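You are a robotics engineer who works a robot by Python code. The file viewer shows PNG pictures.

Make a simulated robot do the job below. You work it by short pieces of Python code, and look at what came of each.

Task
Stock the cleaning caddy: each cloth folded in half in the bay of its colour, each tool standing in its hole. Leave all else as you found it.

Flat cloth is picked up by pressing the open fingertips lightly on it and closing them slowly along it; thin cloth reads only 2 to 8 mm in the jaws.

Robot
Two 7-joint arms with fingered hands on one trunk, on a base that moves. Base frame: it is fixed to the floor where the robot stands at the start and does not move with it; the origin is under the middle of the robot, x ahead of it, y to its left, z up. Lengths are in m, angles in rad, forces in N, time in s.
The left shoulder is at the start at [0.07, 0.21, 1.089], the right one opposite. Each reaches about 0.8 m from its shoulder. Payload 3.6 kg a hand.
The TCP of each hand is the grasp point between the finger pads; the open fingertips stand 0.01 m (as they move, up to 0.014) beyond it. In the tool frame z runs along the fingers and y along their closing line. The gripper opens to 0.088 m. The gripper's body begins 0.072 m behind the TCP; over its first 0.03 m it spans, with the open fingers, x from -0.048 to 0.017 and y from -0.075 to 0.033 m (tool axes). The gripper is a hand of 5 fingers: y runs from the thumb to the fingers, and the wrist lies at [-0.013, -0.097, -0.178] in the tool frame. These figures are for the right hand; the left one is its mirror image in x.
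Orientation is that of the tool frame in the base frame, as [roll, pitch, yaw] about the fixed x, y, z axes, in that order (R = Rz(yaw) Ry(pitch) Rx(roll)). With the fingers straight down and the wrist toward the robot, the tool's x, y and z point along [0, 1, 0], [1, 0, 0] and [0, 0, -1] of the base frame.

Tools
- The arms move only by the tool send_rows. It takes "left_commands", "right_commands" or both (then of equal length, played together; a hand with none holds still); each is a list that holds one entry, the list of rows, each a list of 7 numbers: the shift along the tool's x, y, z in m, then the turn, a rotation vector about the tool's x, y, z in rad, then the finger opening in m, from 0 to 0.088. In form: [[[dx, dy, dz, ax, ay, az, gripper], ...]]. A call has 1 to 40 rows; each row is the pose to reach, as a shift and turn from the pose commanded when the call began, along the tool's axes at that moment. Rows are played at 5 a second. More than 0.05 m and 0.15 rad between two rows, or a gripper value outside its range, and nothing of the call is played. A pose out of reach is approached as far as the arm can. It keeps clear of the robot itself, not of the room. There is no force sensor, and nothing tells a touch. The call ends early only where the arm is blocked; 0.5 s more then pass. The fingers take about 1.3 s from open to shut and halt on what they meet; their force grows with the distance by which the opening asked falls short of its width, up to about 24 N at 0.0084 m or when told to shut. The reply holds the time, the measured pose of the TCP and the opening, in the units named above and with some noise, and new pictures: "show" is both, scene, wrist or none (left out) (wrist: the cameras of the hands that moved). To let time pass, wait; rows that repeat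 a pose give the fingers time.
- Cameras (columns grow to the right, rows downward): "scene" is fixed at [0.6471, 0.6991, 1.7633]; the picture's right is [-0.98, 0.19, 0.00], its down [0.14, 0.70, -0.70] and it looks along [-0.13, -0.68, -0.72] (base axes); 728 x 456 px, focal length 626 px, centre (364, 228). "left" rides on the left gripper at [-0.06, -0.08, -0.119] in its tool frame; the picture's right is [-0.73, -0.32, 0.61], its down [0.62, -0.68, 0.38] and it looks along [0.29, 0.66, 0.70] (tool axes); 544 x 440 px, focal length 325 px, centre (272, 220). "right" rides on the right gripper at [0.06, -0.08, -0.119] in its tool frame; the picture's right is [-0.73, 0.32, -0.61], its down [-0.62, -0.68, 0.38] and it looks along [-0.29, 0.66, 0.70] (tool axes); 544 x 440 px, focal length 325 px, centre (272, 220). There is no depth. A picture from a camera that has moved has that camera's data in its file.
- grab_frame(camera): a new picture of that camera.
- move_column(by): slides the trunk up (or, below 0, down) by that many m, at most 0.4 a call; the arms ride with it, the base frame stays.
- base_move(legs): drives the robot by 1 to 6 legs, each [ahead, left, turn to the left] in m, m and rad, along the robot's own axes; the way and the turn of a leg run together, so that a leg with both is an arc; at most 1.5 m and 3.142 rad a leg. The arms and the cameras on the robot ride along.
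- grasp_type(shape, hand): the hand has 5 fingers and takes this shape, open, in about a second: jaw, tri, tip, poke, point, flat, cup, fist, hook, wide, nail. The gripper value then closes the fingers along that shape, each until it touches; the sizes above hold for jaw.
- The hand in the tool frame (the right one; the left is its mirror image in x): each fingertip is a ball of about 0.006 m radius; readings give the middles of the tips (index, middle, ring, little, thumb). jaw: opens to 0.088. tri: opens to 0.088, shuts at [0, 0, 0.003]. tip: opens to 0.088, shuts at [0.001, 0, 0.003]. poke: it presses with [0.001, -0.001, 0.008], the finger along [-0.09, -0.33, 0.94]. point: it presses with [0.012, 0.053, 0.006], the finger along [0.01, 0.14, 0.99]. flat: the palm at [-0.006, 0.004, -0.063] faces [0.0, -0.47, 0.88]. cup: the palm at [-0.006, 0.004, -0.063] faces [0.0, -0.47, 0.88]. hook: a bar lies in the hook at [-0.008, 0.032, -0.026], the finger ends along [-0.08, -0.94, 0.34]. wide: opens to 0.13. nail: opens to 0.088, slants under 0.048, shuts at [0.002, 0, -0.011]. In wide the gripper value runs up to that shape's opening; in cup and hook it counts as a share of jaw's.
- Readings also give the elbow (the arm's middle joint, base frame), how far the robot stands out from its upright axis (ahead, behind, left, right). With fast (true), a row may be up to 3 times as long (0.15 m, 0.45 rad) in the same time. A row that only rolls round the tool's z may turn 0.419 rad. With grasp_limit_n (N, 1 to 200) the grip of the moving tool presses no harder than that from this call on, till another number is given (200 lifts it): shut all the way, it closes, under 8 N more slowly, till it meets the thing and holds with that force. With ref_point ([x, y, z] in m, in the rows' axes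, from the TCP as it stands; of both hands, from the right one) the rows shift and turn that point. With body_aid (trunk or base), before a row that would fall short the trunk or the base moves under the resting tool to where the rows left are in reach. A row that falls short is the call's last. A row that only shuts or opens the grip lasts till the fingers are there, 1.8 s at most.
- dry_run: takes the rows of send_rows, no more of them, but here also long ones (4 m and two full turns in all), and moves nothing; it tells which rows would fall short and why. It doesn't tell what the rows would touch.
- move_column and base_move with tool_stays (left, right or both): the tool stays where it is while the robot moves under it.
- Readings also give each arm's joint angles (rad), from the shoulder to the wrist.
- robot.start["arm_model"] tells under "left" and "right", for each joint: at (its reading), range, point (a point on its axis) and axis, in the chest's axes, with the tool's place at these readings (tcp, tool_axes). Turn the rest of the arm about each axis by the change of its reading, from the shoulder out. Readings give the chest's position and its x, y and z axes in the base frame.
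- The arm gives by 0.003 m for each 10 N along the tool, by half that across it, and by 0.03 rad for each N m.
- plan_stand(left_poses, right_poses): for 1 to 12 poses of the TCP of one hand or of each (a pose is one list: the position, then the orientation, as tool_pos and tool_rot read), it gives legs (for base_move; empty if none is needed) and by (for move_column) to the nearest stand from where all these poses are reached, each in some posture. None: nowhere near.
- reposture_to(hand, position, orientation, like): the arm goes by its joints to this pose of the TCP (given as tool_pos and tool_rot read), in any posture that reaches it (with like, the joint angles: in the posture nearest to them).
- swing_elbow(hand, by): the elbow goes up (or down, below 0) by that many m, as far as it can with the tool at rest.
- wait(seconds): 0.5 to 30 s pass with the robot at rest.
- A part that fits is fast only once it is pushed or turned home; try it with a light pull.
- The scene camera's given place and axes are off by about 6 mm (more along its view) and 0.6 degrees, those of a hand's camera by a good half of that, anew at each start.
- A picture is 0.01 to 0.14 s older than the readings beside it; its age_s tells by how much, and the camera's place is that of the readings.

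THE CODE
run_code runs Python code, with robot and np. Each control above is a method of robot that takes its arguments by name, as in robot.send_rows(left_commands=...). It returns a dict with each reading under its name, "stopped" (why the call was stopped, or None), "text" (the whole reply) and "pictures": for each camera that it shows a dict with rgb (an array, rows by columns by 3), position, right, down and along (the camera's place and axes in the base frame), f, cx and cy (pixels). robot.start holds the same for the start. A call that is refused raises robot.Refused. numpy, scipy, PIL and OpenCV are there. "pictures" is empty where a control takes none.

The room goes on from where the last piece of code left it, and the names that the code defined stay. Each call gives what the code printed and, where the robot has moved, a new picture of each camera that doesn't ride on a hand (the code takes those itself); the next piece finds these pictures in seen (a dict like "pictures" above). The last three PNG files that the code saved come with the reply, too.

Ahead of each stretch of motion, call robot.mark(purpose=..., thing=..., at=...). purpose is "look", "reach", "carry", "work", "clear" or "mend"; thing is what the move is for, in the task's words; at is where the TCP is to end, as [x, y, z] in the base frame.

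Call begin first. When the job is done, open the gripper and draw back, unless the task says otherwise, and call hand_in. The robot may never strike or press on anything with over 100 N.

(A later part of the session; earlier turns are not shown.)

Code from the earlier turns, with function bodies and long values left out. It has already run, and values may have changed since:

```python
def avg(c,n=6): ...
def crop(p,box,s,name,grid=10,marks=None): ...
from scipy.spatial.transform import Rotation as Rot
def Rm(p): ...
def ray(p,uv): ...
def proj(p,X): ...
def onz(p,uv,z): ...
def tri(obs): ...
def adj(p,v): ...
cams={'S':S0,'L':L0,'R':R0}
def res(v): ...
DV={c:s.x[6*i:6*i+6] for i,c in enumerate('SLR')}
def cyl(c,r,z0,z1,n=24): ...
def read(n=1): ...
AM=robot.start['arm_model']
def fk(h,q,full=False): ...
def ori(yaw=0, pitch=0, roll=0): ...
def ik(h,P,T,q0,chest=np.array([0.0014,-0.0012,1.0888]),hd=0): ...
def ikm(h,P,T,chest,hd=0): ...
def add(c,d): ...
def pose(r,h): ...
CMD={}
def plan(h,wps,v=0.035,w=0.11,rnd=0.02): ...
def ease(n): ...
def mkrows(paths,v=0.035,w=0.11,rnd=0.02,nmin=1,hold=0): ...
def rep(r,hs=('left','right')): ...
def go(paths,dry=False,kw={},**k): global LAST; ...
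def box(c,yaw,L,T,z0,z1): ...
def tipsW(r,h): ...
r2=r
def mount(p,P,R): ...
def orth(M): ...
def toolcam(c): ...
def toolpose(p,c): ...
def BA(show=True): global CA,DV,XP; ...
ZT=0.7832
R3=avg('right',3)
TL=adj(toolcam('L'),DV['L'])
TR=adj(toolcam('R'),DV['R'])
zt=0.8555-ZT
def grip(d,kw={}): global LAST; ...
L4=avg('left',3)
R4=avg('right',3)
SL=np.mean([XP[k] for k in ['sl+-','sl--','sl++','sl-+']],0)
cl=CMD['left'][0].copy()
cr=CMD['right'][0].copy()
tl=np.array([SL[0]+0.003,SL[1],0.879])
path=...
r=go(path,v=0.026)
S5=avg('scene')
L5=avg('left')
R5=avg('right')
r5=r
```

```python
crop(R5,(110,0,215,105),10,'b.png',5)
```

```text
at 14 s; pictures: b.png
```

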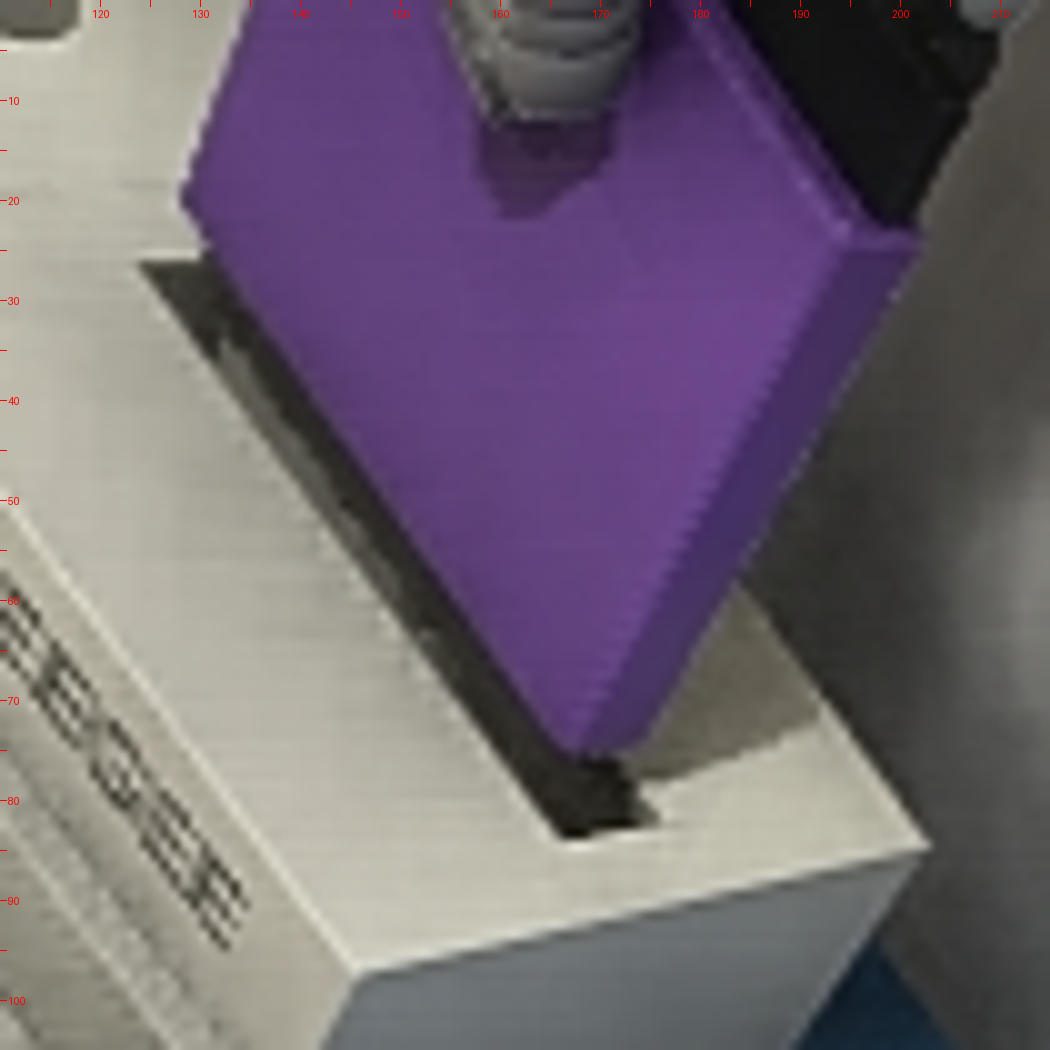

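```python
cams.update({'L5':L5,'R5':R5})
add('L5',{'sl--':(391.8,294.5),'sl+-':(380.3,276.7),'sl-+':(306.6,352.8),'hS':(264.3,370),'bl+-':(365,230.8),'q--':(383.4,297),'q-+':(299.3,348.5),'qt--':(328,266.5),'qt+-':(321.5,247.8)})
add('R5',{'sl--':(166.3,84.2),'sl+-':(176.4,82.2),'sl-+':(123.3,26),'bl+-':(203.3,84.6),'bl--':(145.7,97.4),'pk++':(146.7,182.7),'pk+-':(250.7,324.3),'q--':(166.3,76),'q-+':(127.8,20.2),'qt--':(194.2,24),'qt+-':(202.4,23.6)})
add('S',{'q-+':(284.6,248.3)})
BA(False)
for k in ['sl--','sl+-','sl-+','sl++','q--','q-+','qt--','qt+-','hS','hM','hL']: print(k,XP[k])
print(onz(CA['R5'],(174.2,74.8),XP['q--'][2]),DV)
```

```text
sl-- [ 0.6375 -0.2166  0.824 ]
sl+- [ 0.6492 -0.2177  0.8242]
sl-+ [ 0.6409 -0.1548  0.8242]
sl++ [ 0.6529 -0.1555  0.8242]
q-- [ 0.6365 -0.2132  0.8309]
q-+ [ 0.6431 -0.1548  0.8304]
qt-- [ 0.6387 -0.2117  0.8865]
qt+- [ 0.6464 -0.2141  0.8883]
hS [ 0.649  -0.1225  0.8241]
hM [ 0.6518 -0.0778  0.8239]
hL [ 0.6556 -0.0182  0.8237]
[ 0.646  -0.2142  0.8309] {'S': array([ 0.0022,  0.0043,  0.0052, -0.0029, -0.0039, -0.0003]), 'L': array([-0.0025, -0.005 ,  0.0006, -0.0027,  0.0018,  0.0029]), 'R': array([ 0.0005,  0.003 , -0.0009, -0.0032,  0.0029,  0.0006])}
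at 14 s; pictures: none, as the robot has not moved
```

```python
def Rz(d): return Rot.from_euler('z',d,degrees=True).as_matrix()
c=CMD['left'][0].copy();Rn=Rz(3.1)@CMD['left'][1];d=np.array([0.0009,-0.0015,0])
robot.mark(purpose='carry',thing='squeegee',at=[float(x) for x in c+d+[0,0,-0.015]])
r=go({'left':[(c+d+[0,0,-0.002],Rn),(c+d+[0,0,-0.015],)]},v=0.005,w=0.04,rnd=0.001)
L6=avg('left',3);R6=avg('right',3)
crop(L6,(240,220,440,400),5,'a.png');crop(R6,(100,0,215,115),8,'b.png',5)
```

```text
t 15.4 stopped None []
left [ 0.6469 -0.1872  0.8649] err mm [-2.1 -0.   0.9] rot [ 0.002 -0.006  0.   ] grip 0.0059 q [1.703, -0.017, -1.929, 1.227, 1.147, -1.105, 1.438]
   tips [[-0.0078, 0.006, 0.003], [0.0086, 0.0068, 0.0018], [0.0219, -0.0038, -0.055], [0.0305, -0.0046, -0.0589], [0.0005, -0.0113, 0.002]]
at 15 s; pictures: scene, a.png, b.png
```

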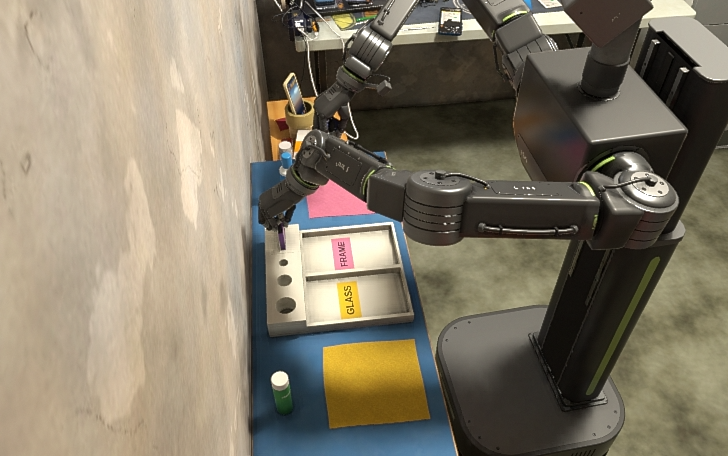

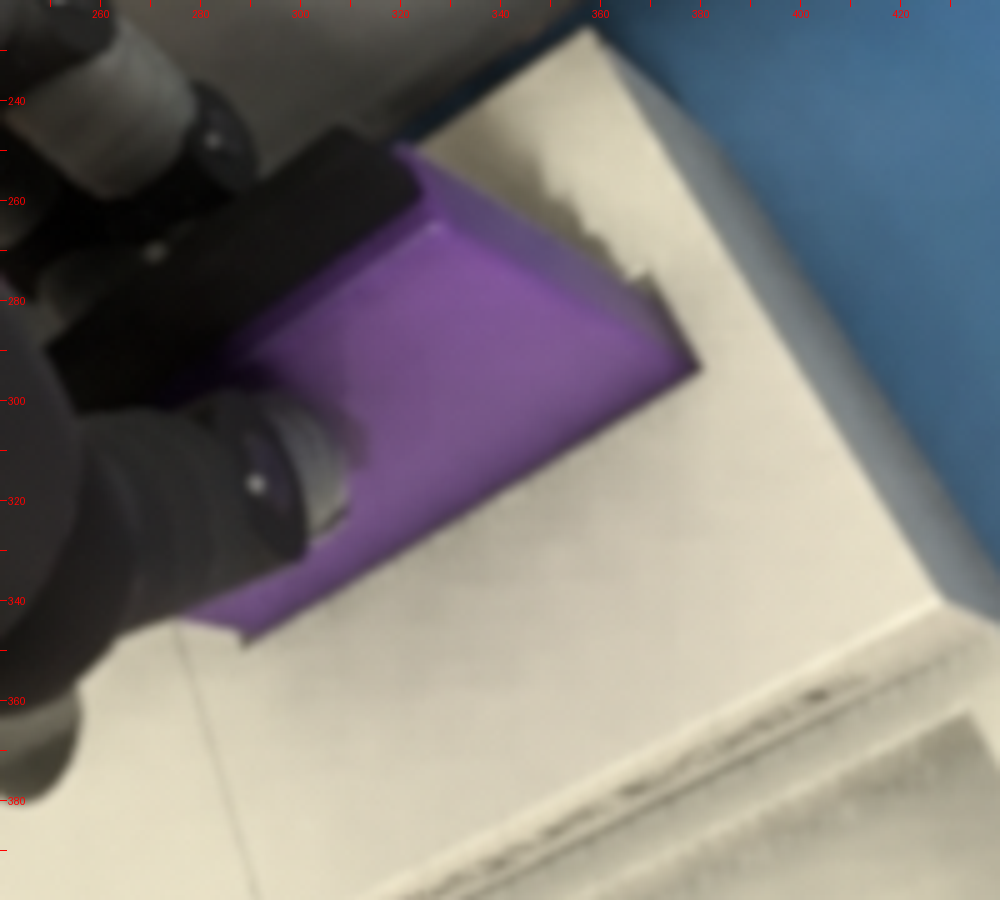

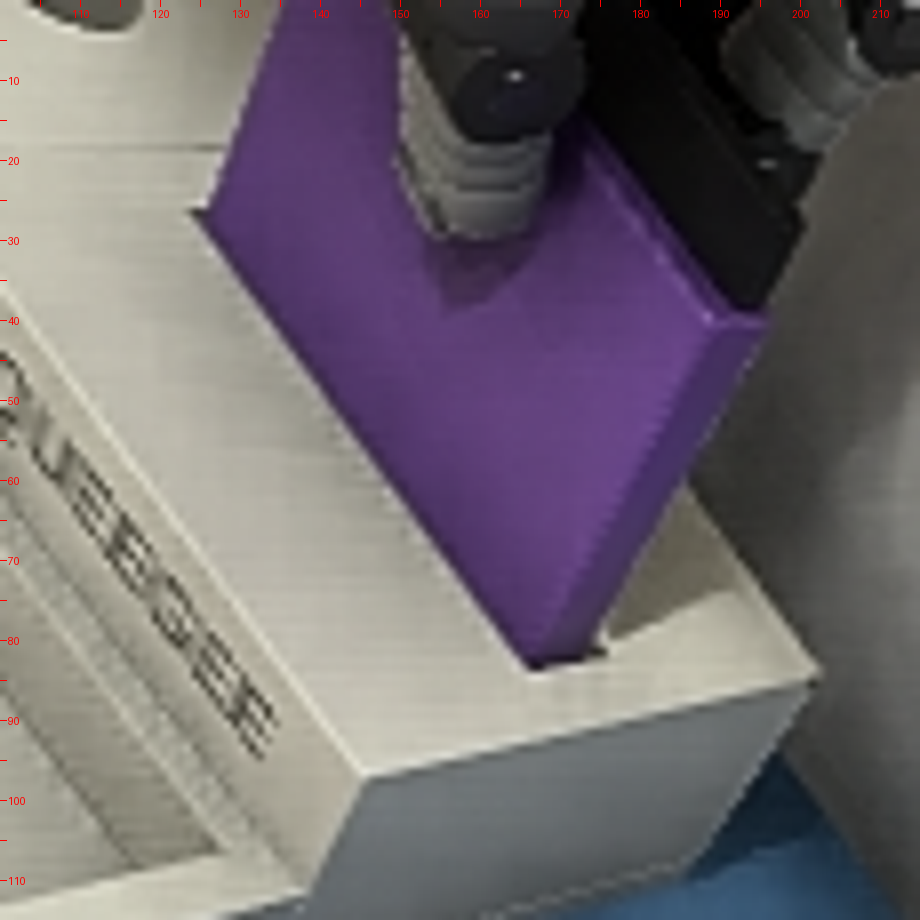

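```python
for rr in (r2,r5,r): print(rr['stands out'],rr['robot x, y, heading'],rr['left_tool_pos'],rr['left_grip_width'])
c=CMD['left'][0].copy()
robot.mark(purpose='carry',thing='squeegee',at=[float(x) for x in c+[0.0004,0,-0.0215]])
r=go({'left':[(c+[0.0004,0,-0.0215],)]},v=0.008)
L7=avg('left',2);R7=avg('right',2)
robot.mark(purpose='clear',thing='squeegee',at=[float(x) for x in CMD['left'][0]])
r=grip({'left':0.028})
print(r['stands out'])
L8=avg('left',2);R8=avg('right',2)
crop(L7,(240,220,440,400),4,'a.png');crop(L8,(240,220,440,400),4,'b.png');crop(R8,(100,0,215,115),6,'c.png',5)
```

```text
[0.635, 0.267, 0.42, 0.583] [0.0392, -0.0993, -0.004] [0.6307, 0.0788, 0.8724] 0.0364
[0.65, 0.267, 0.271, 0.558] [0.0392, -0.0993, -0.004] [0.6473, -0.1859, 0.8806] 0.0059
[0.65, 0.267, 0.269, 0.558] [0.0392, -0.0993, -0.004] [0.6469, -0.1872, 0.8649] 0.0059
t 16.6 stopped None []
left [ 0.6471 -0.1879  0.8434] err mm [-2.3 -0.7  0.9] rot [ 0.002 -0.003  0.004] grip 0.0059 q [1.646, -0.023, -1.918, 1.208, 1.089, -1.103, 1.445]
   tips [[-0.0078, 0.006, 0.003], [0.0086, 0.0068, 0.0018], [0.0219, -0.0038, -0.055], [0.0305, -0.0046, -0.0589], [0.0005, -0.0113, 0.002]]
t 18.4 stopped None []
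left [ 0.647  -0.1879  0.8433] err mm [-2.4 -0.7  0.8] rot [ 0.001 -0.006  0.   ] grip 0.0279 q [1.644, -0.021, -1.916, 1.208, 1.087, -1.103, 1.447]
   tips [[-0.0073, 0.0198, 0.003], [0.0074, 0.0203, 0.0029], [0.0202, -0.0059, -0.0476], [0.0307, -0.0063, -0.053], [-0.0001, -0.0208, 0.0037]]
[0.659, 0.267, 0.268, 0.558]
at 18 s; pictures: scene, a.png, b.png, c.png
```

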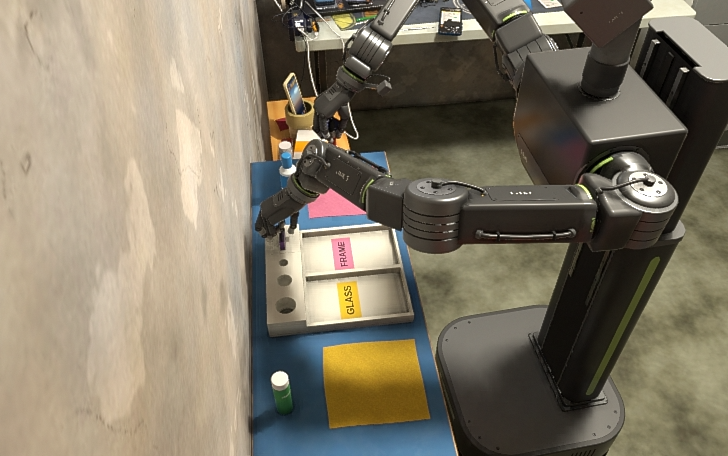

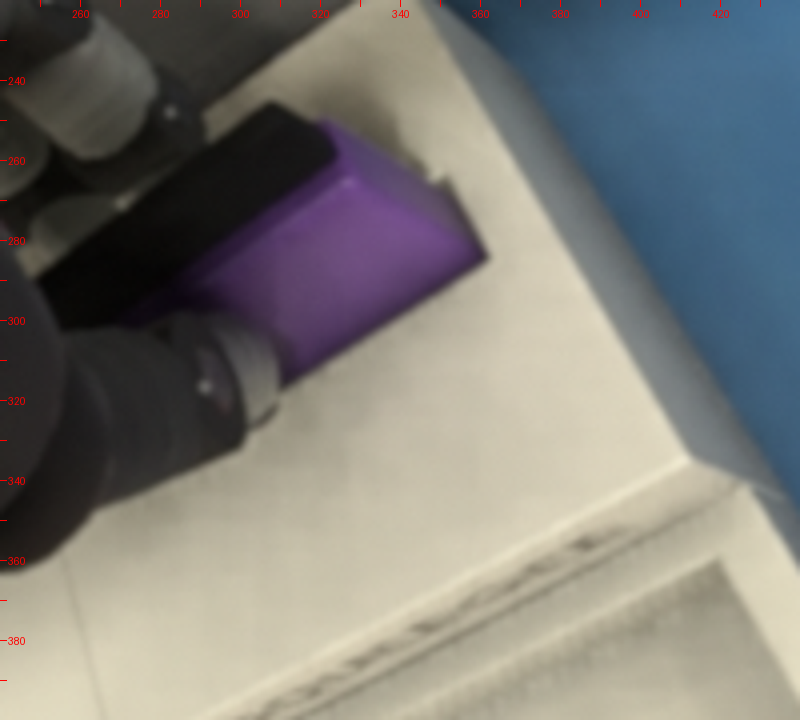

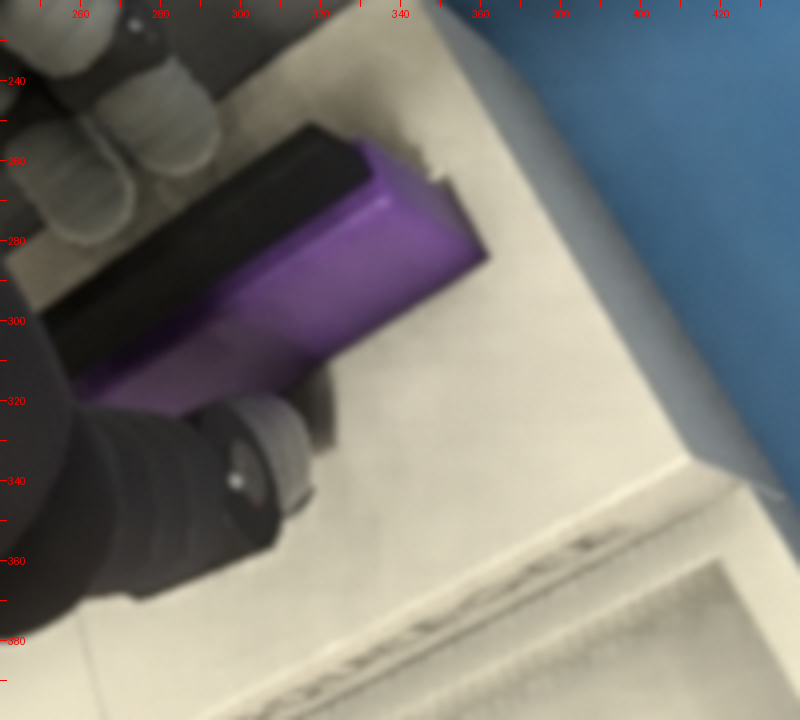

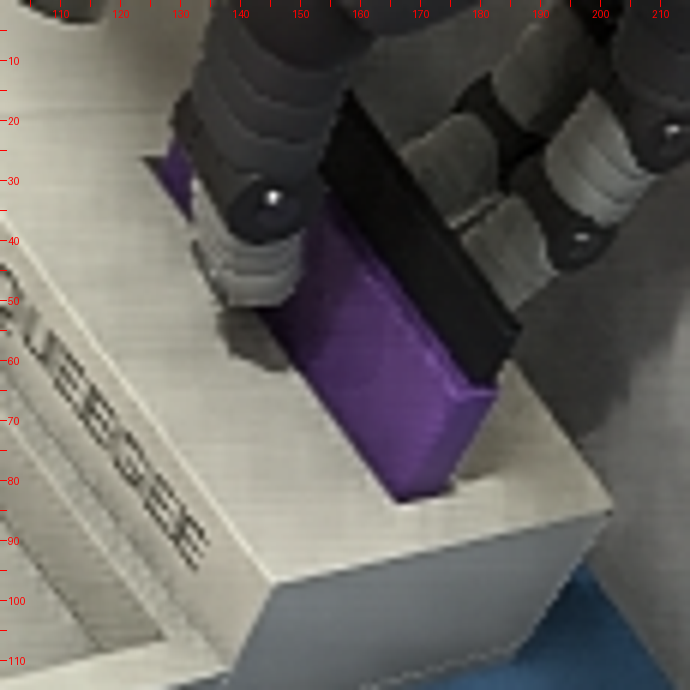

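```python
Sa=CA['S'];ZT=0.7828;ZB=0.8240
for z in (.875,.878,.881): print(z,onz(Sa,(279.7,378.6),z))
print(onz(Sa,(284.3,408),ZT))
GR=np.array([0.6795,0.1660])
cl=CMD['left'][0].copy();cr=CMD['right'][0].copy()
hS=XP['hS'].copy()
tl=np.r_[GR,0.905]+[0.0015,0,0];tr=np.array([hS[0]+0.0025,hS[1]+0.0005,0.9025])
path={'left':[(cl+[0,0,0.045],),((0.635,-0.10,0.935),ori(3),0.036),((0.655,0.09,0.945),ori(28),0.044),(tl+[0,0,0.022],ori(35)),(tl,)],
      'right':[(cr+[0.003,0.03,0.003],),((0.53,-0.25,0.93),),((0.60,-0.15,0.928),),(tr+[0,0,0.016],),(tr,)]}
rows,end=mkrows(path,v=0.03)
for a,b in zip(rows['left_commands'][0],rows['right_commands'][0]):
    pl=CMD['left'][0]+CMD['left'][1]@a[:3];pr=CMD['right'][0]+CMD['right'][1]@b[:3];print(pl,pr,round(np.linalg.norm(pl-pr),3))
go(path,dry=True,v=0.03)
print(proj(Sa,[tl,tl+ori(35)@[0.013,-0.097,-0.178],tl+ori(35)@[0.04,0.03,-0.06],tl+ori(35)@[-0.06,-0.08,-0.119]]))
```

```text
0.875 [0.68   0.1638 0.875 ]
0.878 [0.6798 0.1656 0.878 ]
0.881 [0.6797 0.1674 0.881 ]
[0.6815 0.1654 0.7828]
[ 0.6494 -0.1872  0.854 ] [ 0.5108 -0.3667  0.9208] 0.236
[ 0.6492 -0.1862  0.8763] [ 0.5126 -0.35    0.9225] 0.218
[ 0.6468 -0.1715  0.896 ] [ 0.5158 -0.3292  0.9242] 0.207
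[ 0.6427 -0.1467  0.9096] [ 0.5195 -0.3085  0.9257] 0.204
[ 0.6386 -0.1218  0.9231] [ 0.5232 -0.2879  0.9272] 0.202
[ 0.6362 -0.096   0.9338] [ 0.527  -0.2672  0.9287] 0.203
[ 0.6384 -0.068   0.9367] [ 0.5334 -0.2476  0.9296] 0.208
[ 0.6414 -0.0396  0.9382] [ 0.5441 -0.2298  0.9296] 0.214
[ 0.6444 -0.0111  0.9397] [ 0.5562 -0.2125  0.9293] 0.22
[0.6473 0.0173 0.9412] [ 0.5683 -0.1953  0.9289] 0.227
[0.6503 0.0457 0.9427] [ 0.5804 -0.178   0.9286] 0.235
[0.6534 0.0742 0.9441] [ 0.5927 -0.161   0.9281] 0.243
[0.6591 0.1017 0.942 ] [ 0.6074 -0.1469  0.9265] 0.254
[0.6681 0.1282 0.936 ] [ 0.6252 -0.1363  0.9234] 0.268
[0.6771 0.1546 0.9297] [ 0.6435 -0.1264  0.92  ] 0.283
[0.681  0.166  0.9164] [ 0.6515 -0.122   0.9109] 0.29
[0.681 0.166 0.905] [ 0.6515 -0.122   0.9025] 0.29
17 rows right hand would fall short: row 12, 13, 14, 15, 16, 17 (row 12: joint 1, 2 at its end (1 is at the shoulder); short by 0.011 m and 0.0 rad; the last pose is in reach with the trunk moved by -0.1 m; with body_aid the robot looks for a place from which the rows are in reach)
left fingertips at the last pose, as now bent (base frame): [[0.701, 0.171, 0.903], [0.692, 0.183, 0.903], [0.663, 0.18, 0.953], [0.657, 0.188, 0.959], [0.663, 0.154, 0.903]]
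right fingertips at the last pose, as now bent (base frame): [[0.656, -0.111, 0.9], [0.663, -0.125, 0.901], [0.651, -0.143, 0.958], [0.653, -0.152, 0.963], [0.638, -0.123, 0.902]]
[[277.2678 369.8948]
 [322.822  265.2577]
 [275.1723 377.8747]
 [283.7393 271.3206]]
at 18 s; pictures: scene
```

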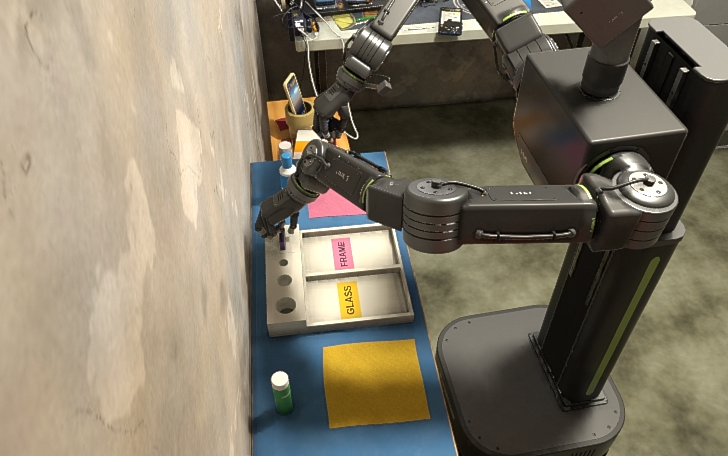

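```python
CH=np.array([0.0428,-0.1015,1.089])
qnow=np.array(LAST['right_joint angles']);print(qnow,LAST['right_elbow'],fk('right',qnow)[0]+CH)
def jpath(h,q0,q1,n=11,L=0.0723):
    for u in np.linspace(0,1,n):
        P,T,pts=fk(h,q0+(q1-q0)*u,True)
        print(round(u,2),P+CH,'bottom',P+CH+T[:,2]*L,'tilt',round(np.degrees(np.arccos(-T[2,2])),1),'elbow',(pts[3]+CH).round(2))
for tgt,q0 in [((0.60,-0.15,0.96),[1.5,0.5,-1.5,1.5,1.1,-1.1,0.9]),((0.60,-0.15,0.96),[1.0,0.5,-1.0,1.5,1.1,-1.1,0.9]),((0.649,-0.1225,0.93),[1.3,0.5,-1.3,1.5,1.1,-1.1,0.9])]:
    q,e1,e2,el=ik('right',tgt,ori(15),np.array(q0),CH);print(tgt,q,e1,e2,el);jpath('right',qnow,q)
```

```text
[-0.469  2.056  0.305  2.204  1.302 -0.634  0.841] [0.2033, -0.5755, 1.2111] [ 0.5078 -0.3731  0.9239]
(0.6, -0.15, 0.96) [ 1.6242  0.5646 -1.4886  1.7863  1.1028 -1.305   1.0123] 1.808620136703693e-07 3.752322108077342e-07 [ 0.3847 -0.4501  1.1073]
0.0 [ 0.5078 -0.3731  0.9239] bottom [ 0.508  -0.373   0.8516] tilt 0.2 elbow [ 0.2  -0.58  1.21]
0.1 [ 0.5121 -0.4287  0.9314] bottom [ 0.5151 -0.4247  0.8592] tilt 4.0 elbow [ 0.17 -0.6   1.18]
0.2 [ 0.5124 -0.4607  0.9248] bottom [ 0.5171 -0.4507  0.8534] tilt 8.8 elbow [ 0.14 -0.61  1.14]
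0.3 [ 0.5168 -0.4664  0.9093] bottom [ 0.5221 -0.4493  0.8393] tilt 14.3 elbow [ 0.14 -0.62  1.1 ]
0.4 [ 0.5288 -0.4468  0.8929] bottom [ 0.5333 -0.4229  0.8248] tilt 19.7 elbow [ 0.15 -0.61  1.06]
0.5 [ 0.5467 -0.4064  0.8829] bottom [ 0.5488 -0.3773  0.8167] tilt 23.8 elbow [ 0.18 -0.6   1.02]
0.6 [ 0.5659 -0.3518  0.8833] bottom [ 0.5644 -0.3205  0.8181] tilt 25.8 elbow [ 0.23 -0.58  1.01]
0.7 [ 0.5814 -0.2914  0.8939] bottom [ 0.5765 -0.2616  0.8282] tilt 24.6 elbow [ 0.27 -0.56  1.01]
0.8 [ 0.5911 -0.2332  0.912 ] bottom [ 0.5843 -0.2095  0.8441] tilt 20.0 elbow [ 0.32 -0.53  1.02]
0.9 [ 0.5961 -0.1845  0.9343] bottom [ 0.5906 -0.171   0.8635] tilt 11.7 elbow [ 0.36 -0.49  1.06]
code25:7: RuntimeWarning: invalid value encountered in arccos
  print(round(u,2),P+CH,'bottom',P+CH+T[:,2]*L,'tilt',round(np.degrees(np.arccos(-T[2,2])),1),'elbow',(pts[3]+CH).round(2))
1.0 [ 0.6  -0.15  0.96] bottom [ 0.6    -0.15    0.8877] tilt nan elbow [ 0.38 -0.45  1.11]
(0.6, -0.15, 0.96) [ 1.4864  0.5446 -1.3143  1.7863  1.0213 -1.4137  0.9504] 3.2417469829436244e-07 1.2873709947760998e-06 [ 0.3872 -0.4454  1.0742]
0.0 [ 0.5078 -0.3731  0.9239] bottom [ 0.508  -0.373   0.8516] tilt 0.2 elbow [ 0.2  -0.58  1.21]
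0.1 [ 0.5127 -0.4289  0.9314] bottom [ 0.5158 -0.4258  0.8592] tilt 3.4 elbow [ 0.17 -0.6   1.18]
0.2 [ 0.5131 -0.4627  0.9251] bottom [ 0.5177 -0.4548  0.8534] tilt 7.3 elbow [ 0.14 -0.61  1.14]
0.3 [ 0.5168 -0.4719  0.9097] bottom [ 0.5218 -0.4578  0.8389] tilt 11.9 elbow [ 0.14 -0.62  1.1 ]
0.4 [ 0.5276 -0.4567  0.8924] bottom [ 0.5317 -0.4365  0.8231] tilt 16.6 elbow [ 0.15 -0.61  1.05]
0.5 [ 0.5448 -0.4206  0.8805] bottom [ 0.5468 -0.3956  0.8127] tilt 20.4 elbow [ 0.18 -0.6   1.02]
0.6 [ 0.5644 -0.3694  0.8788] bottom [ 0.5632 -0.3419  0.8119] tilt 22.3 elbow [ 0.22 -0.58  1.  ]
0.7 [ 0.5816 -0.3099  0.8882] bottom [ 0.5774 -0.2835  0.821 ] tilt 21.7 elbow [ 0.27 -0.56  0.99]
0.8 [ 0.5933 -0.2495  0.9068] bottom [ 0.5873 -0.2283  0.838 ] tilt 17.8 elbow [ 0.31 -0.52  1.  ]
0.9 [ 0.5987 -0.1947  0.9315] bottom [ 0.5938 -0.1824  0.8605] tilt 10.5 elbow [ 0.36 -0.49  1.03]
1.0 [ 0.6  -0.15  0.96] bottom [ 0.6    -0.15    0.8877] tilt nan elbow [ 0.39 -0.45  1.07]
(0.649, -0.1225, 0.93) [ 1.4725  0.4022 -1.3765  1.5231  0.9878 -1.2911  0.8761] 5.358574258033321e-08 3.214188820267124e-07 [ 0.4032 -0.4044  1.067 ]
0.0 [ 0.5078 -0.3731  0.9239] bottom [ 0.508  -0.373   0.8516] tilt 0.2 elbow [ 0.2  -0.58  1.21]
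0.1 [ 0.5185 -0.4373  0.9303] bottom [ 0.5225 -0.4335  0.8582] tilt 4.3 elbow [ 0.17 -0.6   1.18]
0.2 [ 0.5224 -0.4783  0.9195] bottom [ 0.5284 -0.4691  0.848 ] tilt 8.8 elbow [ 0.14 -0.61  1.13]
0.3 [ 0.5294 -0.4912  0.8964] bottom [ 0.536  -0.4753  0.8262] tilt 13.8 elbow [ 0.14 -0.62  1.08]
0.4 [ 0.5446 -0.4754  0.8703] bottom [ 0.5502 -0.4528  0.8018] tilt 18.8 elbow [ 0.16 -0.61  1.04]
0.5 [ 0.5674 -0.4343  0.8504] bottom [ 0.5705 -0.4064  0.7838] tilt 22.8 elbow [ 0.19 -0.59  1.  ]
0.6 [ 0.5933 -0.3748  0.8431] bottom [ 0.5925 -0.3444  0.7775] tilt 24.9 elbow [ 0.23 -0.57  0.98]
0.7 [ 0.6165 -0.3056  0.85  ] bottom [ 0.6118 -0.2765  0.7839] tilt 24.1 elbow [ 0.28 -0.54  0.97]
0.8 [ 0.6333 -0.2358  0.8688] bottom [ 0.6263 -0.2125  0.8007] tilt 19.7 elbow [ 0.33 -0.5   0.99]
0.9 [ 0.6433 -0.1731  0.8962] bottom [ 0.6375 -0.1598  0.8253] tilt 11.6 elbow [ 0.38 -0.45  1.02]
1.0 [ 0.649  -0.1225  0.93  ] bottom [ 0.649  -0.1225  0.8577] tilt nan elbow [ 0.4  -0.4   1.07]
at 18 s; pictures: none, as the robot has not moved
```

```python
for tgt,q0 in [((0.52,-0.22,0.96),[1.6,0.9,-1.6,1.9,1.1,-1.1,0.9]),((0.52,-0.20,0.98),[1.9,0.7,-1.9,1.9,1.2,-1.1,1.1]),((0.54,-0.18,0.98),[1.9,0.7,-1.9,1.9,1.2,-1.1,1.1])]:
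    q,e1,e2,el=ik('right',tgt,ori(15),np.array(q0),CH);print(tgt,q,round(e1,4),el);jpath('right',qnow,q)
```

```text
(0.52, -0.22, 0.96) [ 1.705   0.887  -1.5546  2.1855  1.1432 -1.3025  1.1058] 0.0 [ 0.3249 -0.5299  1.1196]
0.0 [ 0.5078 -0.3731  0.9239] bottom [ 0.508  -0.373   0.8516] tilt 0.2 elbow [ 0.2  -0.58  1.21]
0.1 [ 0.5027 -0.4168  0.9318] bottom [ 0.5046 -0.414   0.8595] tilt 2.7 elbow [ 0.17 -0.6   1.19]
0.2 [ 0.4961 -0.4398  0.9301] bottom [ 0.4989 -0.4323  0.8582] tilt 6.4 elbow [ 0.14 -0.61  1.16]
0.3 [ 0.4931 -0.4419  0.9225] bottom [ 0.4962 -0.4286  0.8515] tilt 10.9 elbow [ 0.13 -0.62  1.13]
0.4 [ 0.4956 -0.4251  0.9144] bottom [ 0.4982 -0.4061  0.8447] tilt 15.4 elbow [ 0.14 -0.62  1.09]
0.5 [ 0.5023 -0.3937  0.9103] bottom [ 0.5035 -0.3703  0.8419] tilt 18.9 elbow [ 0.16 -0.61  1.07]
0.6 [ 0.5102 -0.353   0.9124] bottom [ 0.5091 -0.3276  0.8447] tilt 20.6 elbow [ 0.19 -0.61  1.05]
0.7 [ 0.516  -0.3095  0.9203] bottom [ 0.5128 -0.2852  0.8522] tilt 19.8 elbow [ 0.23 -0.59  1.04]
0.8 [ 0.5187 -0.2694  0.9319] bottom [ 0.5142 -0.2498  0.8625] tilt 16.1 elbow [ 0.26 -0.58  1.05]
0.9 [ 0.5191 -0.2381  0.9453] bottom [ 0.5155 -0.2268  0.874 ] tilt 9.5 elbow [ 0.3  -0.55  1.08]
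1.0 [ 0.52 -0.22  0.96] bottom [ 0.52   -0.22    0.8877] tilt nan elbow [ 0.32 -0.53  1.12]
(0.52, -0.2, 0.98) [ 2.0069  0.796  -1.8287  2.1561  1.2583 -1.1681  1.2018] 0.0 [ 0.3263 -0.5099  1.1826]
0.0 [ 0.5078 -0.3731  0.9239] bottom [ 0.508  -0.373   0.8516] tilt 0.2 elbow [ 0.2  -0.58  1.21]
0.1 [ 0.5032 -0.4178  0.9339] bottom [ 0.5056 -0.4129  0.8618] tilt 4.3 elbow [ 0.16 -0.6   1.19]
0.2 [ 0.4978 -0.4372  0.9329] bottom [ 0.5018 -0.4252  0.8618] tilt 10.1 elbow [ 0.14 -0.61  1.16]
0.3 [ 0.4977 -0.4314  0.9264] bottom [ 0.5025 -0.4114  0.8571] tilt 16.6 elbow [ 0.13 -0.62  1.12]
0.4 [ 0.5037 -0.404   0.9214] bottom [ 0.5079 -0.3765  0.8546] tilt 22.6 elbow [ 0.14 -0.62  1.08]
0.5 [ 0.5124 -0.3611  0.9225] bottom [ 0.5142 -0.3285  0.858 ] tilt 26.9 elbow [ 0.17 -0.61  1.06]
0.6 [ 0.519  -0.3109  0.9305] bottom [ 0.5175 -0.2765  0.867 ] tilt 28.4 elbow [ 0.21 -0.6   1.05]
0.7 [ 0.5208 -0.2622  0.9426] bottom [ 0.5159 -0.2302  0.8779] tilt 26.6 elbow [ 0.25 -0.58  1.06]
0.8 [ 0.5187 -0.2234  0.955 ] bottom [ 0.5123 -0.1983  0.8875] tilt 21.0 elbow [ 0.29 -0.56  1.08]
0.9 [ 0.5168 -0.2012  0.9664] bottom [ 0.5119 -0.1871  0.8957] tilt 11.9 elbow [ 0.32 -0.54  1.13]
1.0 [ 0.52 -0.2   0.98] bottom [ 0.52   -0.2     0.9077] tilt nan elbow [ 0.33 -0.51  1.18]
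(0.54, -0.18, 0.98) [ 1.9862  0.7082 -1.8231  2.059   1.2623 -1.1549  1.1969] 0.0 [ 0.3433 -0.4885  1.1849]
0.0 [ 0.5078 -0.3731  0.9239] bottom [ 0.508  -0.373   0.8516] tilt 0.2 elbow [ 0.2  -0.58  1.21]
0.1 [ 0.5053 -0.4203  0.9334] bottom [ 0.5079 -0.4148  0.8614] tilt 4.8 elbow [ 0.16 -0.6   1.19]
0.2 [ 0.5019 -0.4409  0.931 ] bottom [ 0.5063 -0.4278  0.86  ] tilt 11.1 elbow [ 0.14 -0.61  1.15]
0.3 [ 0.504  -0.4349  0.9226] bottom [ 0.5092 -0.4131  0.8538] tilt 18.0 elbow [ 0.13 -0.62  1.11]
0.4 [ 0.5127 -0.4054  0.916 ] bottom [ 0.5172 -0.3759  0.8502] tilt 24.4 elbow [ 0.15 -0.62  1.07]
0.5 [ 0.5243 -0.359   0.9166] bottom [ 0.526  -0.3241  0.8533] tilt 28.9 elbow [ 0.18 -0.61  1.05]
0.6 [ 0.5333 -0.3045  0.925 ] bottom [ 0.5311 -0.2678  0.8628] tilt 30.5 elbow [ 0.22 -0.59  1.04]
0.7 [ 0.5367 -0.2512  0.9382] bottom [ 0.5308 -0.2173  0.8746] tilt 28.4 elbow [ 0.27 -0.57  1.05]
0.8 [ 0.5355 -0.2084  0.9518] bottom [ 0.5281 -0.1819  0.885 ] tilt 22.4 elbow [ 0.31 -0.55  1.08]
0.9 [ 0.5348 -0.1832  0.9645] bottom [ 0.5292 -0.1683  0.894 ] tilt 12.7 elbow [ 0.33 -0.52  1.13]
1.0 [ 0.54 -0.18  0.98] bottom [ 0.54   -0.18    0.9077] tilt nan elbow [ 0.34 -0.49  1.18]
at 18 s; pictures: none, as the robot has not moved
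```

```python
pl={'left':path['left']}
go(pl,dry=True,v=0.03)
robot.mark(purpose='reach',thing='green bottle',at=[float(x) for x in tl])
r=go(pl,v=0.03);print(r['stands out'])
L9=avg('left',3);r9=r;S9=avg('scene',3)
L9a=adj(L9,DV['L'])
crop(L9,(200,200,420,400),5,'a.png',marks=proj(L9a,cyl(GR,0.0135,ZT,0.879,16)))
```

```text
17 rows every row is in reach
left fingertips at the last pose, as now bent (base frame): [[0.701, 0.171, 0.903], [0.692, 0.183, 0.903], [0.663, 0.18, 0.953], [0.657, 0.188, 0.959], [0.663, 0.154, 0.903]]
t 22.3 stopped None []
left [0.6808 0.1672 0.9075] err mm [-0.2  1.2  2.5] rot [-0.001 -0.002 -0.002] grip 0.0429 q [1.908, 0.679, -2.103, 1.489, 1.189, -1.183, 1.538]
   tips [[-0.0076, 0.0274, 0.0027], [0.0073, 0.0281, 0.0031], [0.0213, -0.006, -0.0462], [0.031, -0.0071, -0.0508], [0.0009, -0.029, 0.0027]]
[0.686, 0.267, 0.461, 0.557]
at 22 s; pictures: scene, a.png
```

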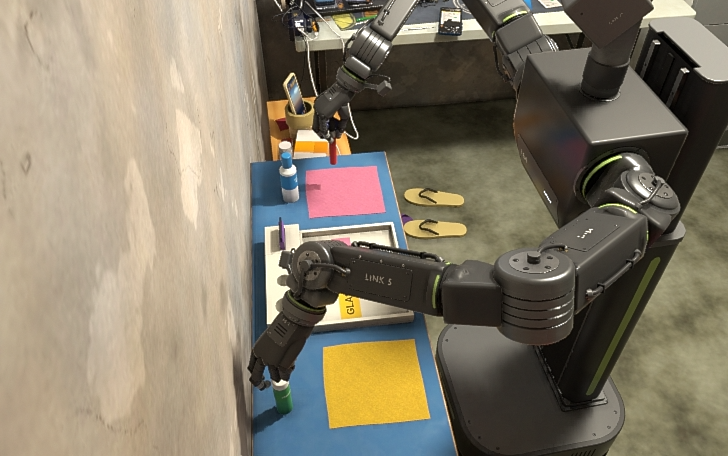

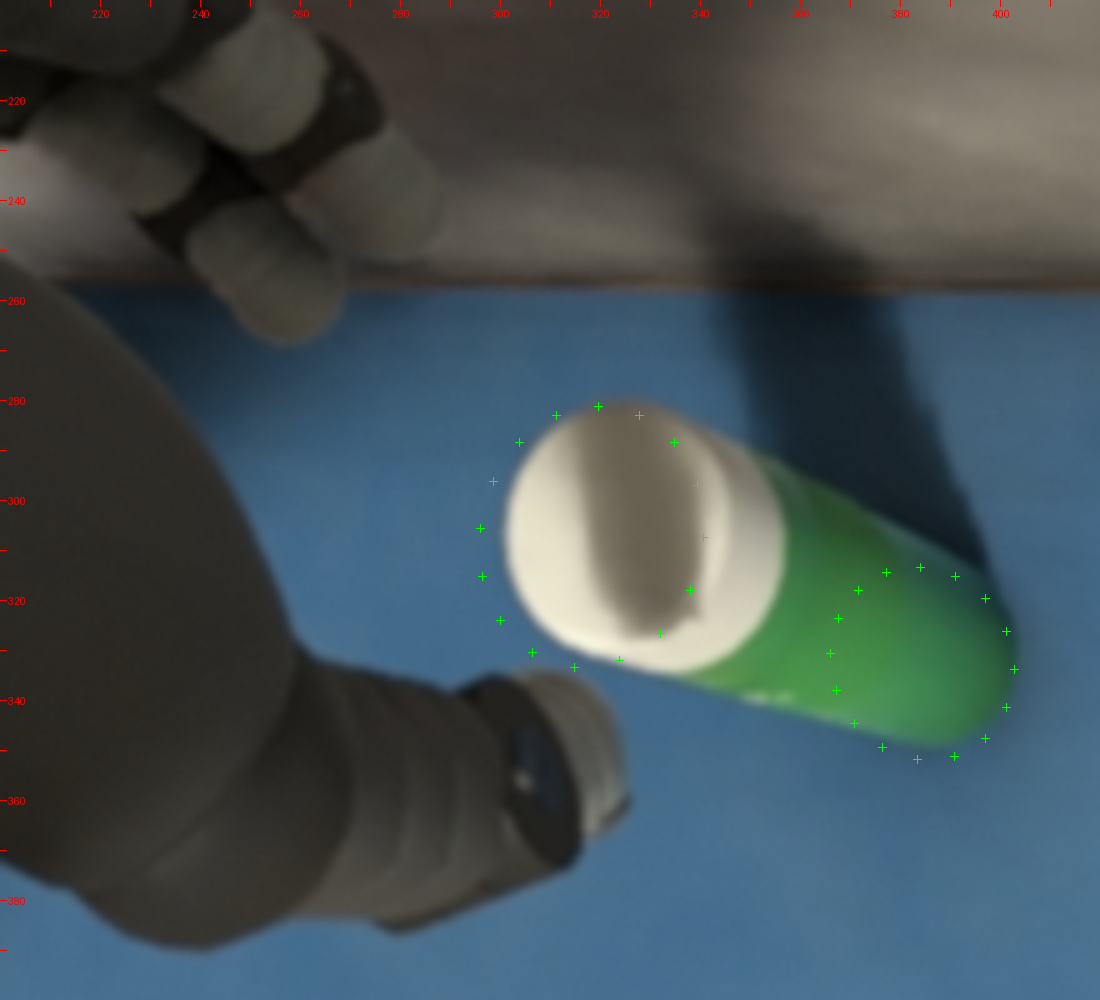

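```python
g=tri([(L9a,(323.7,305.8)),(Sa,(279.7,378.6))]);print(g,onz(L9a,(323.7,305.8),g[2]),onz(L9a,(385.5,330.5),ZT),toolpose(L9,'L')[0],'edge',onz(L9a,(340,258),ZT))
print('dia',np.linalg.norm(onz(L9a,(301,305.8),g[2])-onz(L9a,(346.3,305.8),g[2])))
TL=adj(toolcam('L'),DV['L']);TR=adj(toolcam('R'),DV['R'])
Pm=(toolpose(L9,'L')[0]+np.array(r9['left_tool_pos']))/2
it=onz(TL,(323.7,305.8),Pm[2]-g[2]);print('in tool',it)
d=CMD['left'][1]@np.array([it[0],it[1]+0.0007,0]);print(d)
c=CMD['left'][0].copy();tl=c+d;tl[2]=0.858
robot.mark(purpose='reach',thing='green bottle',at=[float(x) for x in tl])
r=go({'left':[(tl+[0,0,0.03],None,0.044),(tl,None,0.041)]},v=0.014)
L10=avg('left',3)
crop(L10,(200,200,420,400),5,'a.png',marks=proj(TL,cyl((0,0),0.0135,r['left_tool_pos'][2]-ZT,r['left_tool_pos'][2]-g[2],16)))
```

```text
[0.6803 0.1641 0.8757] [0.6806 0.1641 0.8757] [0.6809 0.1648 0.7828] [0.6805 0.1679 0.9081] edge [0.7384 0.2057 0.7828]
dia 0.027282999428803325
in tool [-0.0032 -0.0023  0.0321]
[ 0.0006 -0.0035  0.    ]
t 23.7 stopped None []
left [0.6818 0.1631 0.859 ] err mm [0.2 0.6 1. ] rot [-0.001 -0.002 -0.002] grip 0.0414 q [1.81, 0.656, -2.11, 1.464, 1.114, -1.131, 1.606]
   tips [[-0.0076, 0.0274, 0.0027], [0.0075, 0.0271, 0.0029], [0.0213, -0.006, -0.0462], [0.031, -0.0071, -0.0508], [-0.0001, -0.0276, 0.0029]]
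at 24 s; pictures: scene, a.png
```

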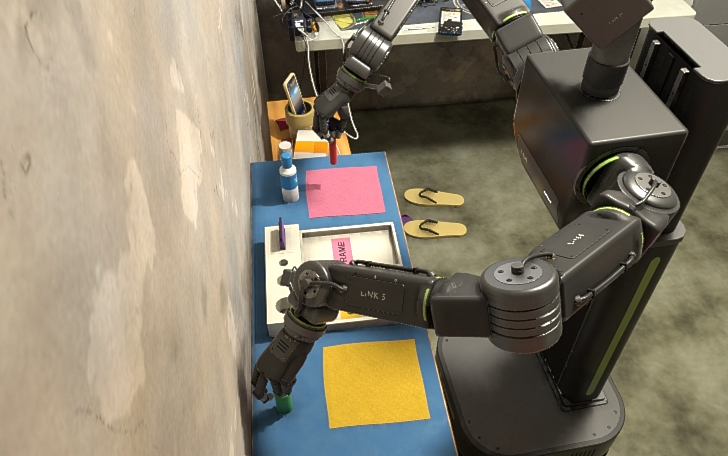

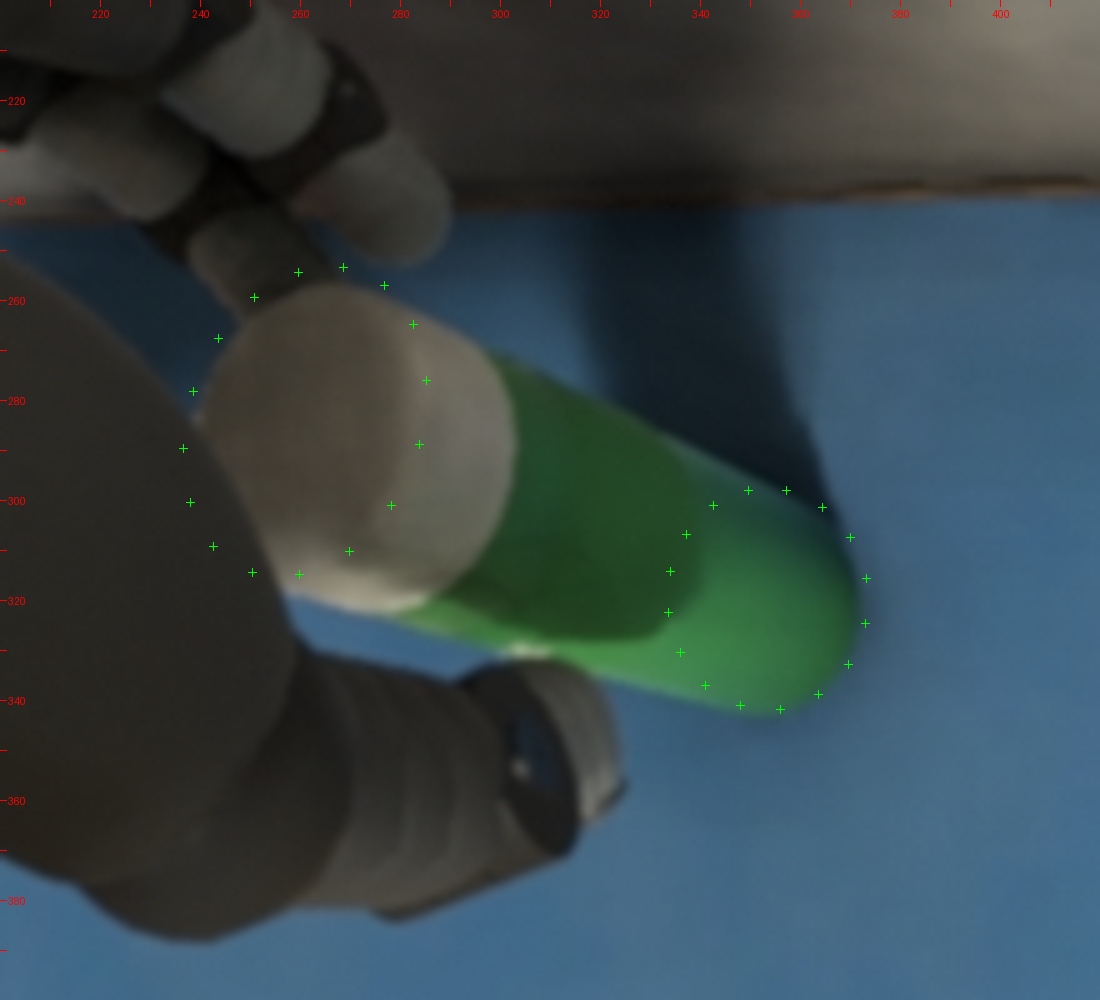

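```python
r=grip({'left':0.0},dict(grasp_limit_n=7));rG=r
L11=avg('left',3)
tgt=[0.52,-0.22,0.96];eul=Rot.from_matrix(ori(15)).as_euler('xyz')
robot.mark(purpose='carry',thing='brush',at=tgt)
r=robot.reposture_to(hand='right',position=tgt,orientation=[float(x) for x in eul],like=[1.705,0.887,-1.555,2.186,1.143,-1.30,1.106])
CMD['right'][0]=np.array(tgt);CMD['right'][1]=ori(15);LAST=r;rep(r)
R11=avg('right',3)
crop(L11,(200,200,420,400),4,'a.png',marks=proj(TL,cyl((0,0),0.0135,r['left_tool_pos'][2]-ZT,r['left_tool_pos'][2]-g[2],16)))
crop(R11,(0,60,400,400),3,'b.png')
```

```text
t 25.1 stopped None []
left [0.682  0.1632 0.8591] err mm [0.4 0.7 1.1] rot [-0.001 -0.002 -0.002] grip 0.0198 q [1.81, 0.656, -2.11, 1.464, 1.114, -1.131, 1.606]
   tips [[-0.0068, 0.014, 0.0028], [0.0072, 0.017, 0.004], [0.0221, -0.0056, -0.0475], [0.0305, -0.0065, -0.0519], [0.0009, -0.0196, 0.003]]
Traceback (most recent call last):
  File "code29", line 6, in <module>
    r=robot.reposture_to(hand='right',position=tgt,orientation=[float(x) for x in eul],like=[1.705,0.887,-1.555,2.186,1.143,-1.30,1.106])
Refused: it found no way there; nothing moved
at 25 s; pictures: scene
```

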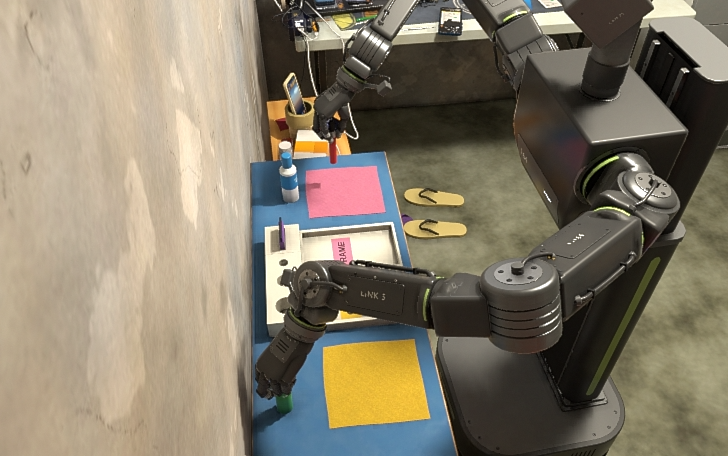

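```python
L11=avg('left',3)
rg=np.array(AM['right']['range'])
def score(q1,q0=qnow):
    out=[fk('right',q0+(q1-q0)*u) for u in np.linspace(0,1,11)]
    P=np.array([o[0] for o in out])+CH;tilt=max(np.degrees(np.arccos(min(1,-o[1][2,2]))) for o in out)
    a,b=P[0],P[-1];t=np.clip((P-a)@(b-a)/((b-a)@(b-a)),0,1);dev=np.linalg.norm(P-a-t[:,None]*(b-a),axis=1).max()
    return tilt,dev,P[:,2].min(),P[P[:,1]<-0.29][:,0].max()
resu=[]
for x in (0.48,0.51):
  for y in (-0.33,-0.28,-0.22):
    for z in (0.94,0.97):
      for yaw in (0,15,30):
        for j in (0.9,1.4):
            q,e1,e2,el=ik('right',(x,y,z),ori(yaw),np.array([j,1.0,-j,2.1,1.1,-1.1,0.9]),CH)
            if e1<1e-4 and q[1]<1.45: resu.append((score(q),(x,y,z,yaw),q))
resu.sort(key=lambda a:a[0][0])
for a in resu[:22]: print(np.round(a[0],3),a[1],a[2].round(2))
```

```text
[3.736 0.07  0.924 0.508] (0.48, -0.33, 0.94, 30) [ 0.99  1.29 -0.82  2.28  1.32 -1.22  0.42]
[4.391 0.072 0.923 0.508] (0.48, -0.33, 0.94, 15) [ 1.01  1.25 -0.85  2.34  1.14 -1.35  0.77]
[4.559 0.072 0.924 0.508] (0.48, -0.33, 0.97, 30) [ 1.05  1.26 -0.77  2.26  1.38 -1.31  0.42]
[4.582 0.079 0.923 0.51 ] (0.51, -0.33, 0.94, 30) [ 1.02  1.2  -0.84  2.16  1.3  -1.25  0.37]
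[5.186 0.08  0.919 0.51 ] (0.51, -0.33, 0.94, 15) [ 1.05  1.17 -0.87  2.23  1.12 -1.36  0.71]
[5.353 0.081 0.924 0.51 ] (0.51, -0.33, 0.97, 30) [ 1.09  1.18 -0.8   2.15  1.36 -1.33  0.37]
[5.57  0.074 0.924 0.508] (0.48, -0.33, 0.97, 15) [ 1.13  1.24 -0.85  2.33  1.23 -1.41  0.76]
[6.396 0.082 0.924 0.51 ] (0.51, -0.33, 0.97, 15) [ 1.16  1.17 -0.89  2.22  1.2  -1.41  0.7 ]
[6.711 0.064 0.916 0.508] (0.48, -0.28, 0.94, 30) [ 1.06  1.12 -0.88  2.31  1.2  -1.33  0.58]
[6.781 0.08  0.924 0.508] (0.48, -0.33, 0.94, 30) [ 1.45  1.35 -1.34  2.28  1.36 -1.09  0.46]
[7.38  0.072 0.913 0.508] (0.51, -0.28, 0.94, 30) [ 1.09  1.05 -0.91  2.2   1.2  -1.33  0.52]
[7.524 0.081 0.924 0.508] (0.48, -0.33, 0.97, 30) [ 1.5   1.34 -1.29  2.26  1.44 -1.16  0.44]
[7.662 0.079 0.922 0.508] (0.48, -0.33, 0.94, 15) [ 1.47  1.32 -1.35  2.34  1.18 -1.22  0.83]
[7.804 0.065 0.924 0.508] (0.48, -0.28, 0.97, 30) [ 1.13  1.09 -0.85  2.3   1.28 -1.41  0.58]
[7.96  0.085 0.922 0.51 ] (0.51, -0.33, 0.94, 30) [ 1.45  1.27 -1.34  2.16  1.36 -1.09  0.41]
[8.361 0.073 0.924 0.51 ] (0.51, -0.28, 0.97, 30) [ 1.16  1.03 -0.87  2.18  1.26 -1.4   0.52]
[8.536 0.08  0.924 0.508] (0.48, -0.33, 0.97, 15) [ 1.53  1.3  -1.3   2.33  1.27 -1.28  0.8 ]
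[8.59  0.086 0.924 0.51 ] (0.51, -0.33, 0.97, 30) [ 1.5   1.26 -1.29  2.15  1.43 -1.16  0.4 ]
[8.675 0.081 0.915 0.508] (0.48, -0.33, 0.94, 0) [ 1.44  1.25 -1.32  2.38  1.05 -1.41  1.15]
[8.819 0.084 0.919 0.51 ] (0.51, -0.33, 0.94, 15) [ 1.47  1.25 -1.36  2.23  1.18 -1.2   0.78]
[8.961 0.069 0.912 0.508] (0.48, -0.28, 0.94, 15) [ 1.24  1.11 -1.1   2.37  1.08 -1.41  0.94]
[8.993 0.086 0.912 0.51 ] (0.51, -0.33, 0.94, 0) [ 1.38  1.18 -1.26  2.27  1.04 -1.41  1.09]
at 25 s; pictures: none, as the robot has not moved
```

```python
ok=False
for sc,(x,y,z,yaw),q in [resu[3],resu[0],resu[1]]:
    tgt=[x,y,z];robot.mark(purpose='carry',thing='brush',at=tgt)
    try:
        r=robot.reposture_to(hand='right',position=tgt,orientation=[float(v) for v in Rot.from_matrix(ori(yaw)).as_euler('xyz')],like=[float(v) for v in q])
        CMD['right'][0]=np.array(tgt);CMD['right'][1]=ori(yaw);LAST=r;rep(r);ok=True;break
    except robot.Refused as e: print(tgt,yaw,e)
R11=avg('right',3)
crop(L11,(200,200,420,400),4,'a.png',marks=proj(TL,cyl((0,0),0.0135,0.859-ZT,0.859-g[2],16)))
crop(R11,(0,60,400,400),3,'b.png')
```

```text
t 27.9 stopped None []
left [0.6816 0.163  0.8593] err mm [0.  0.5 1.3] rot [-0.001 -0.002 -0.002] grip 0.0198 q [1.827, 0.649, -2.142, 1.468, 1.127, -1.117, 1.616]
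   tips [[-0.0073, 0.0141, 0.003], [0.0071, 0.0157, 0.0026], [0.021, -0.0047, -0.0527], [0.0308, -0.0045, -0.0576], [0.0001, -0.019, 0.0022]]
right [ 0.5094 -0.3291  0.9409] err mm [-0.6  0.9  0.9] rot [ 0.003  0.006 -0.006] grip 0.0075 q [1.012, 1.192, -0.815, 2.173, 1.302, -1.269, 0.379]
   tips [[0.0066, 0.0076, 0.004], [-0.0071, 0.0104, 0.0032], [-0.022, -0.0041, -0.0543], [-0.0312, -0.0061, -0.0597], [0.0017, -0.0117, 0.0028]]
at 28 s; pictures: scene, a.png, b.png
```

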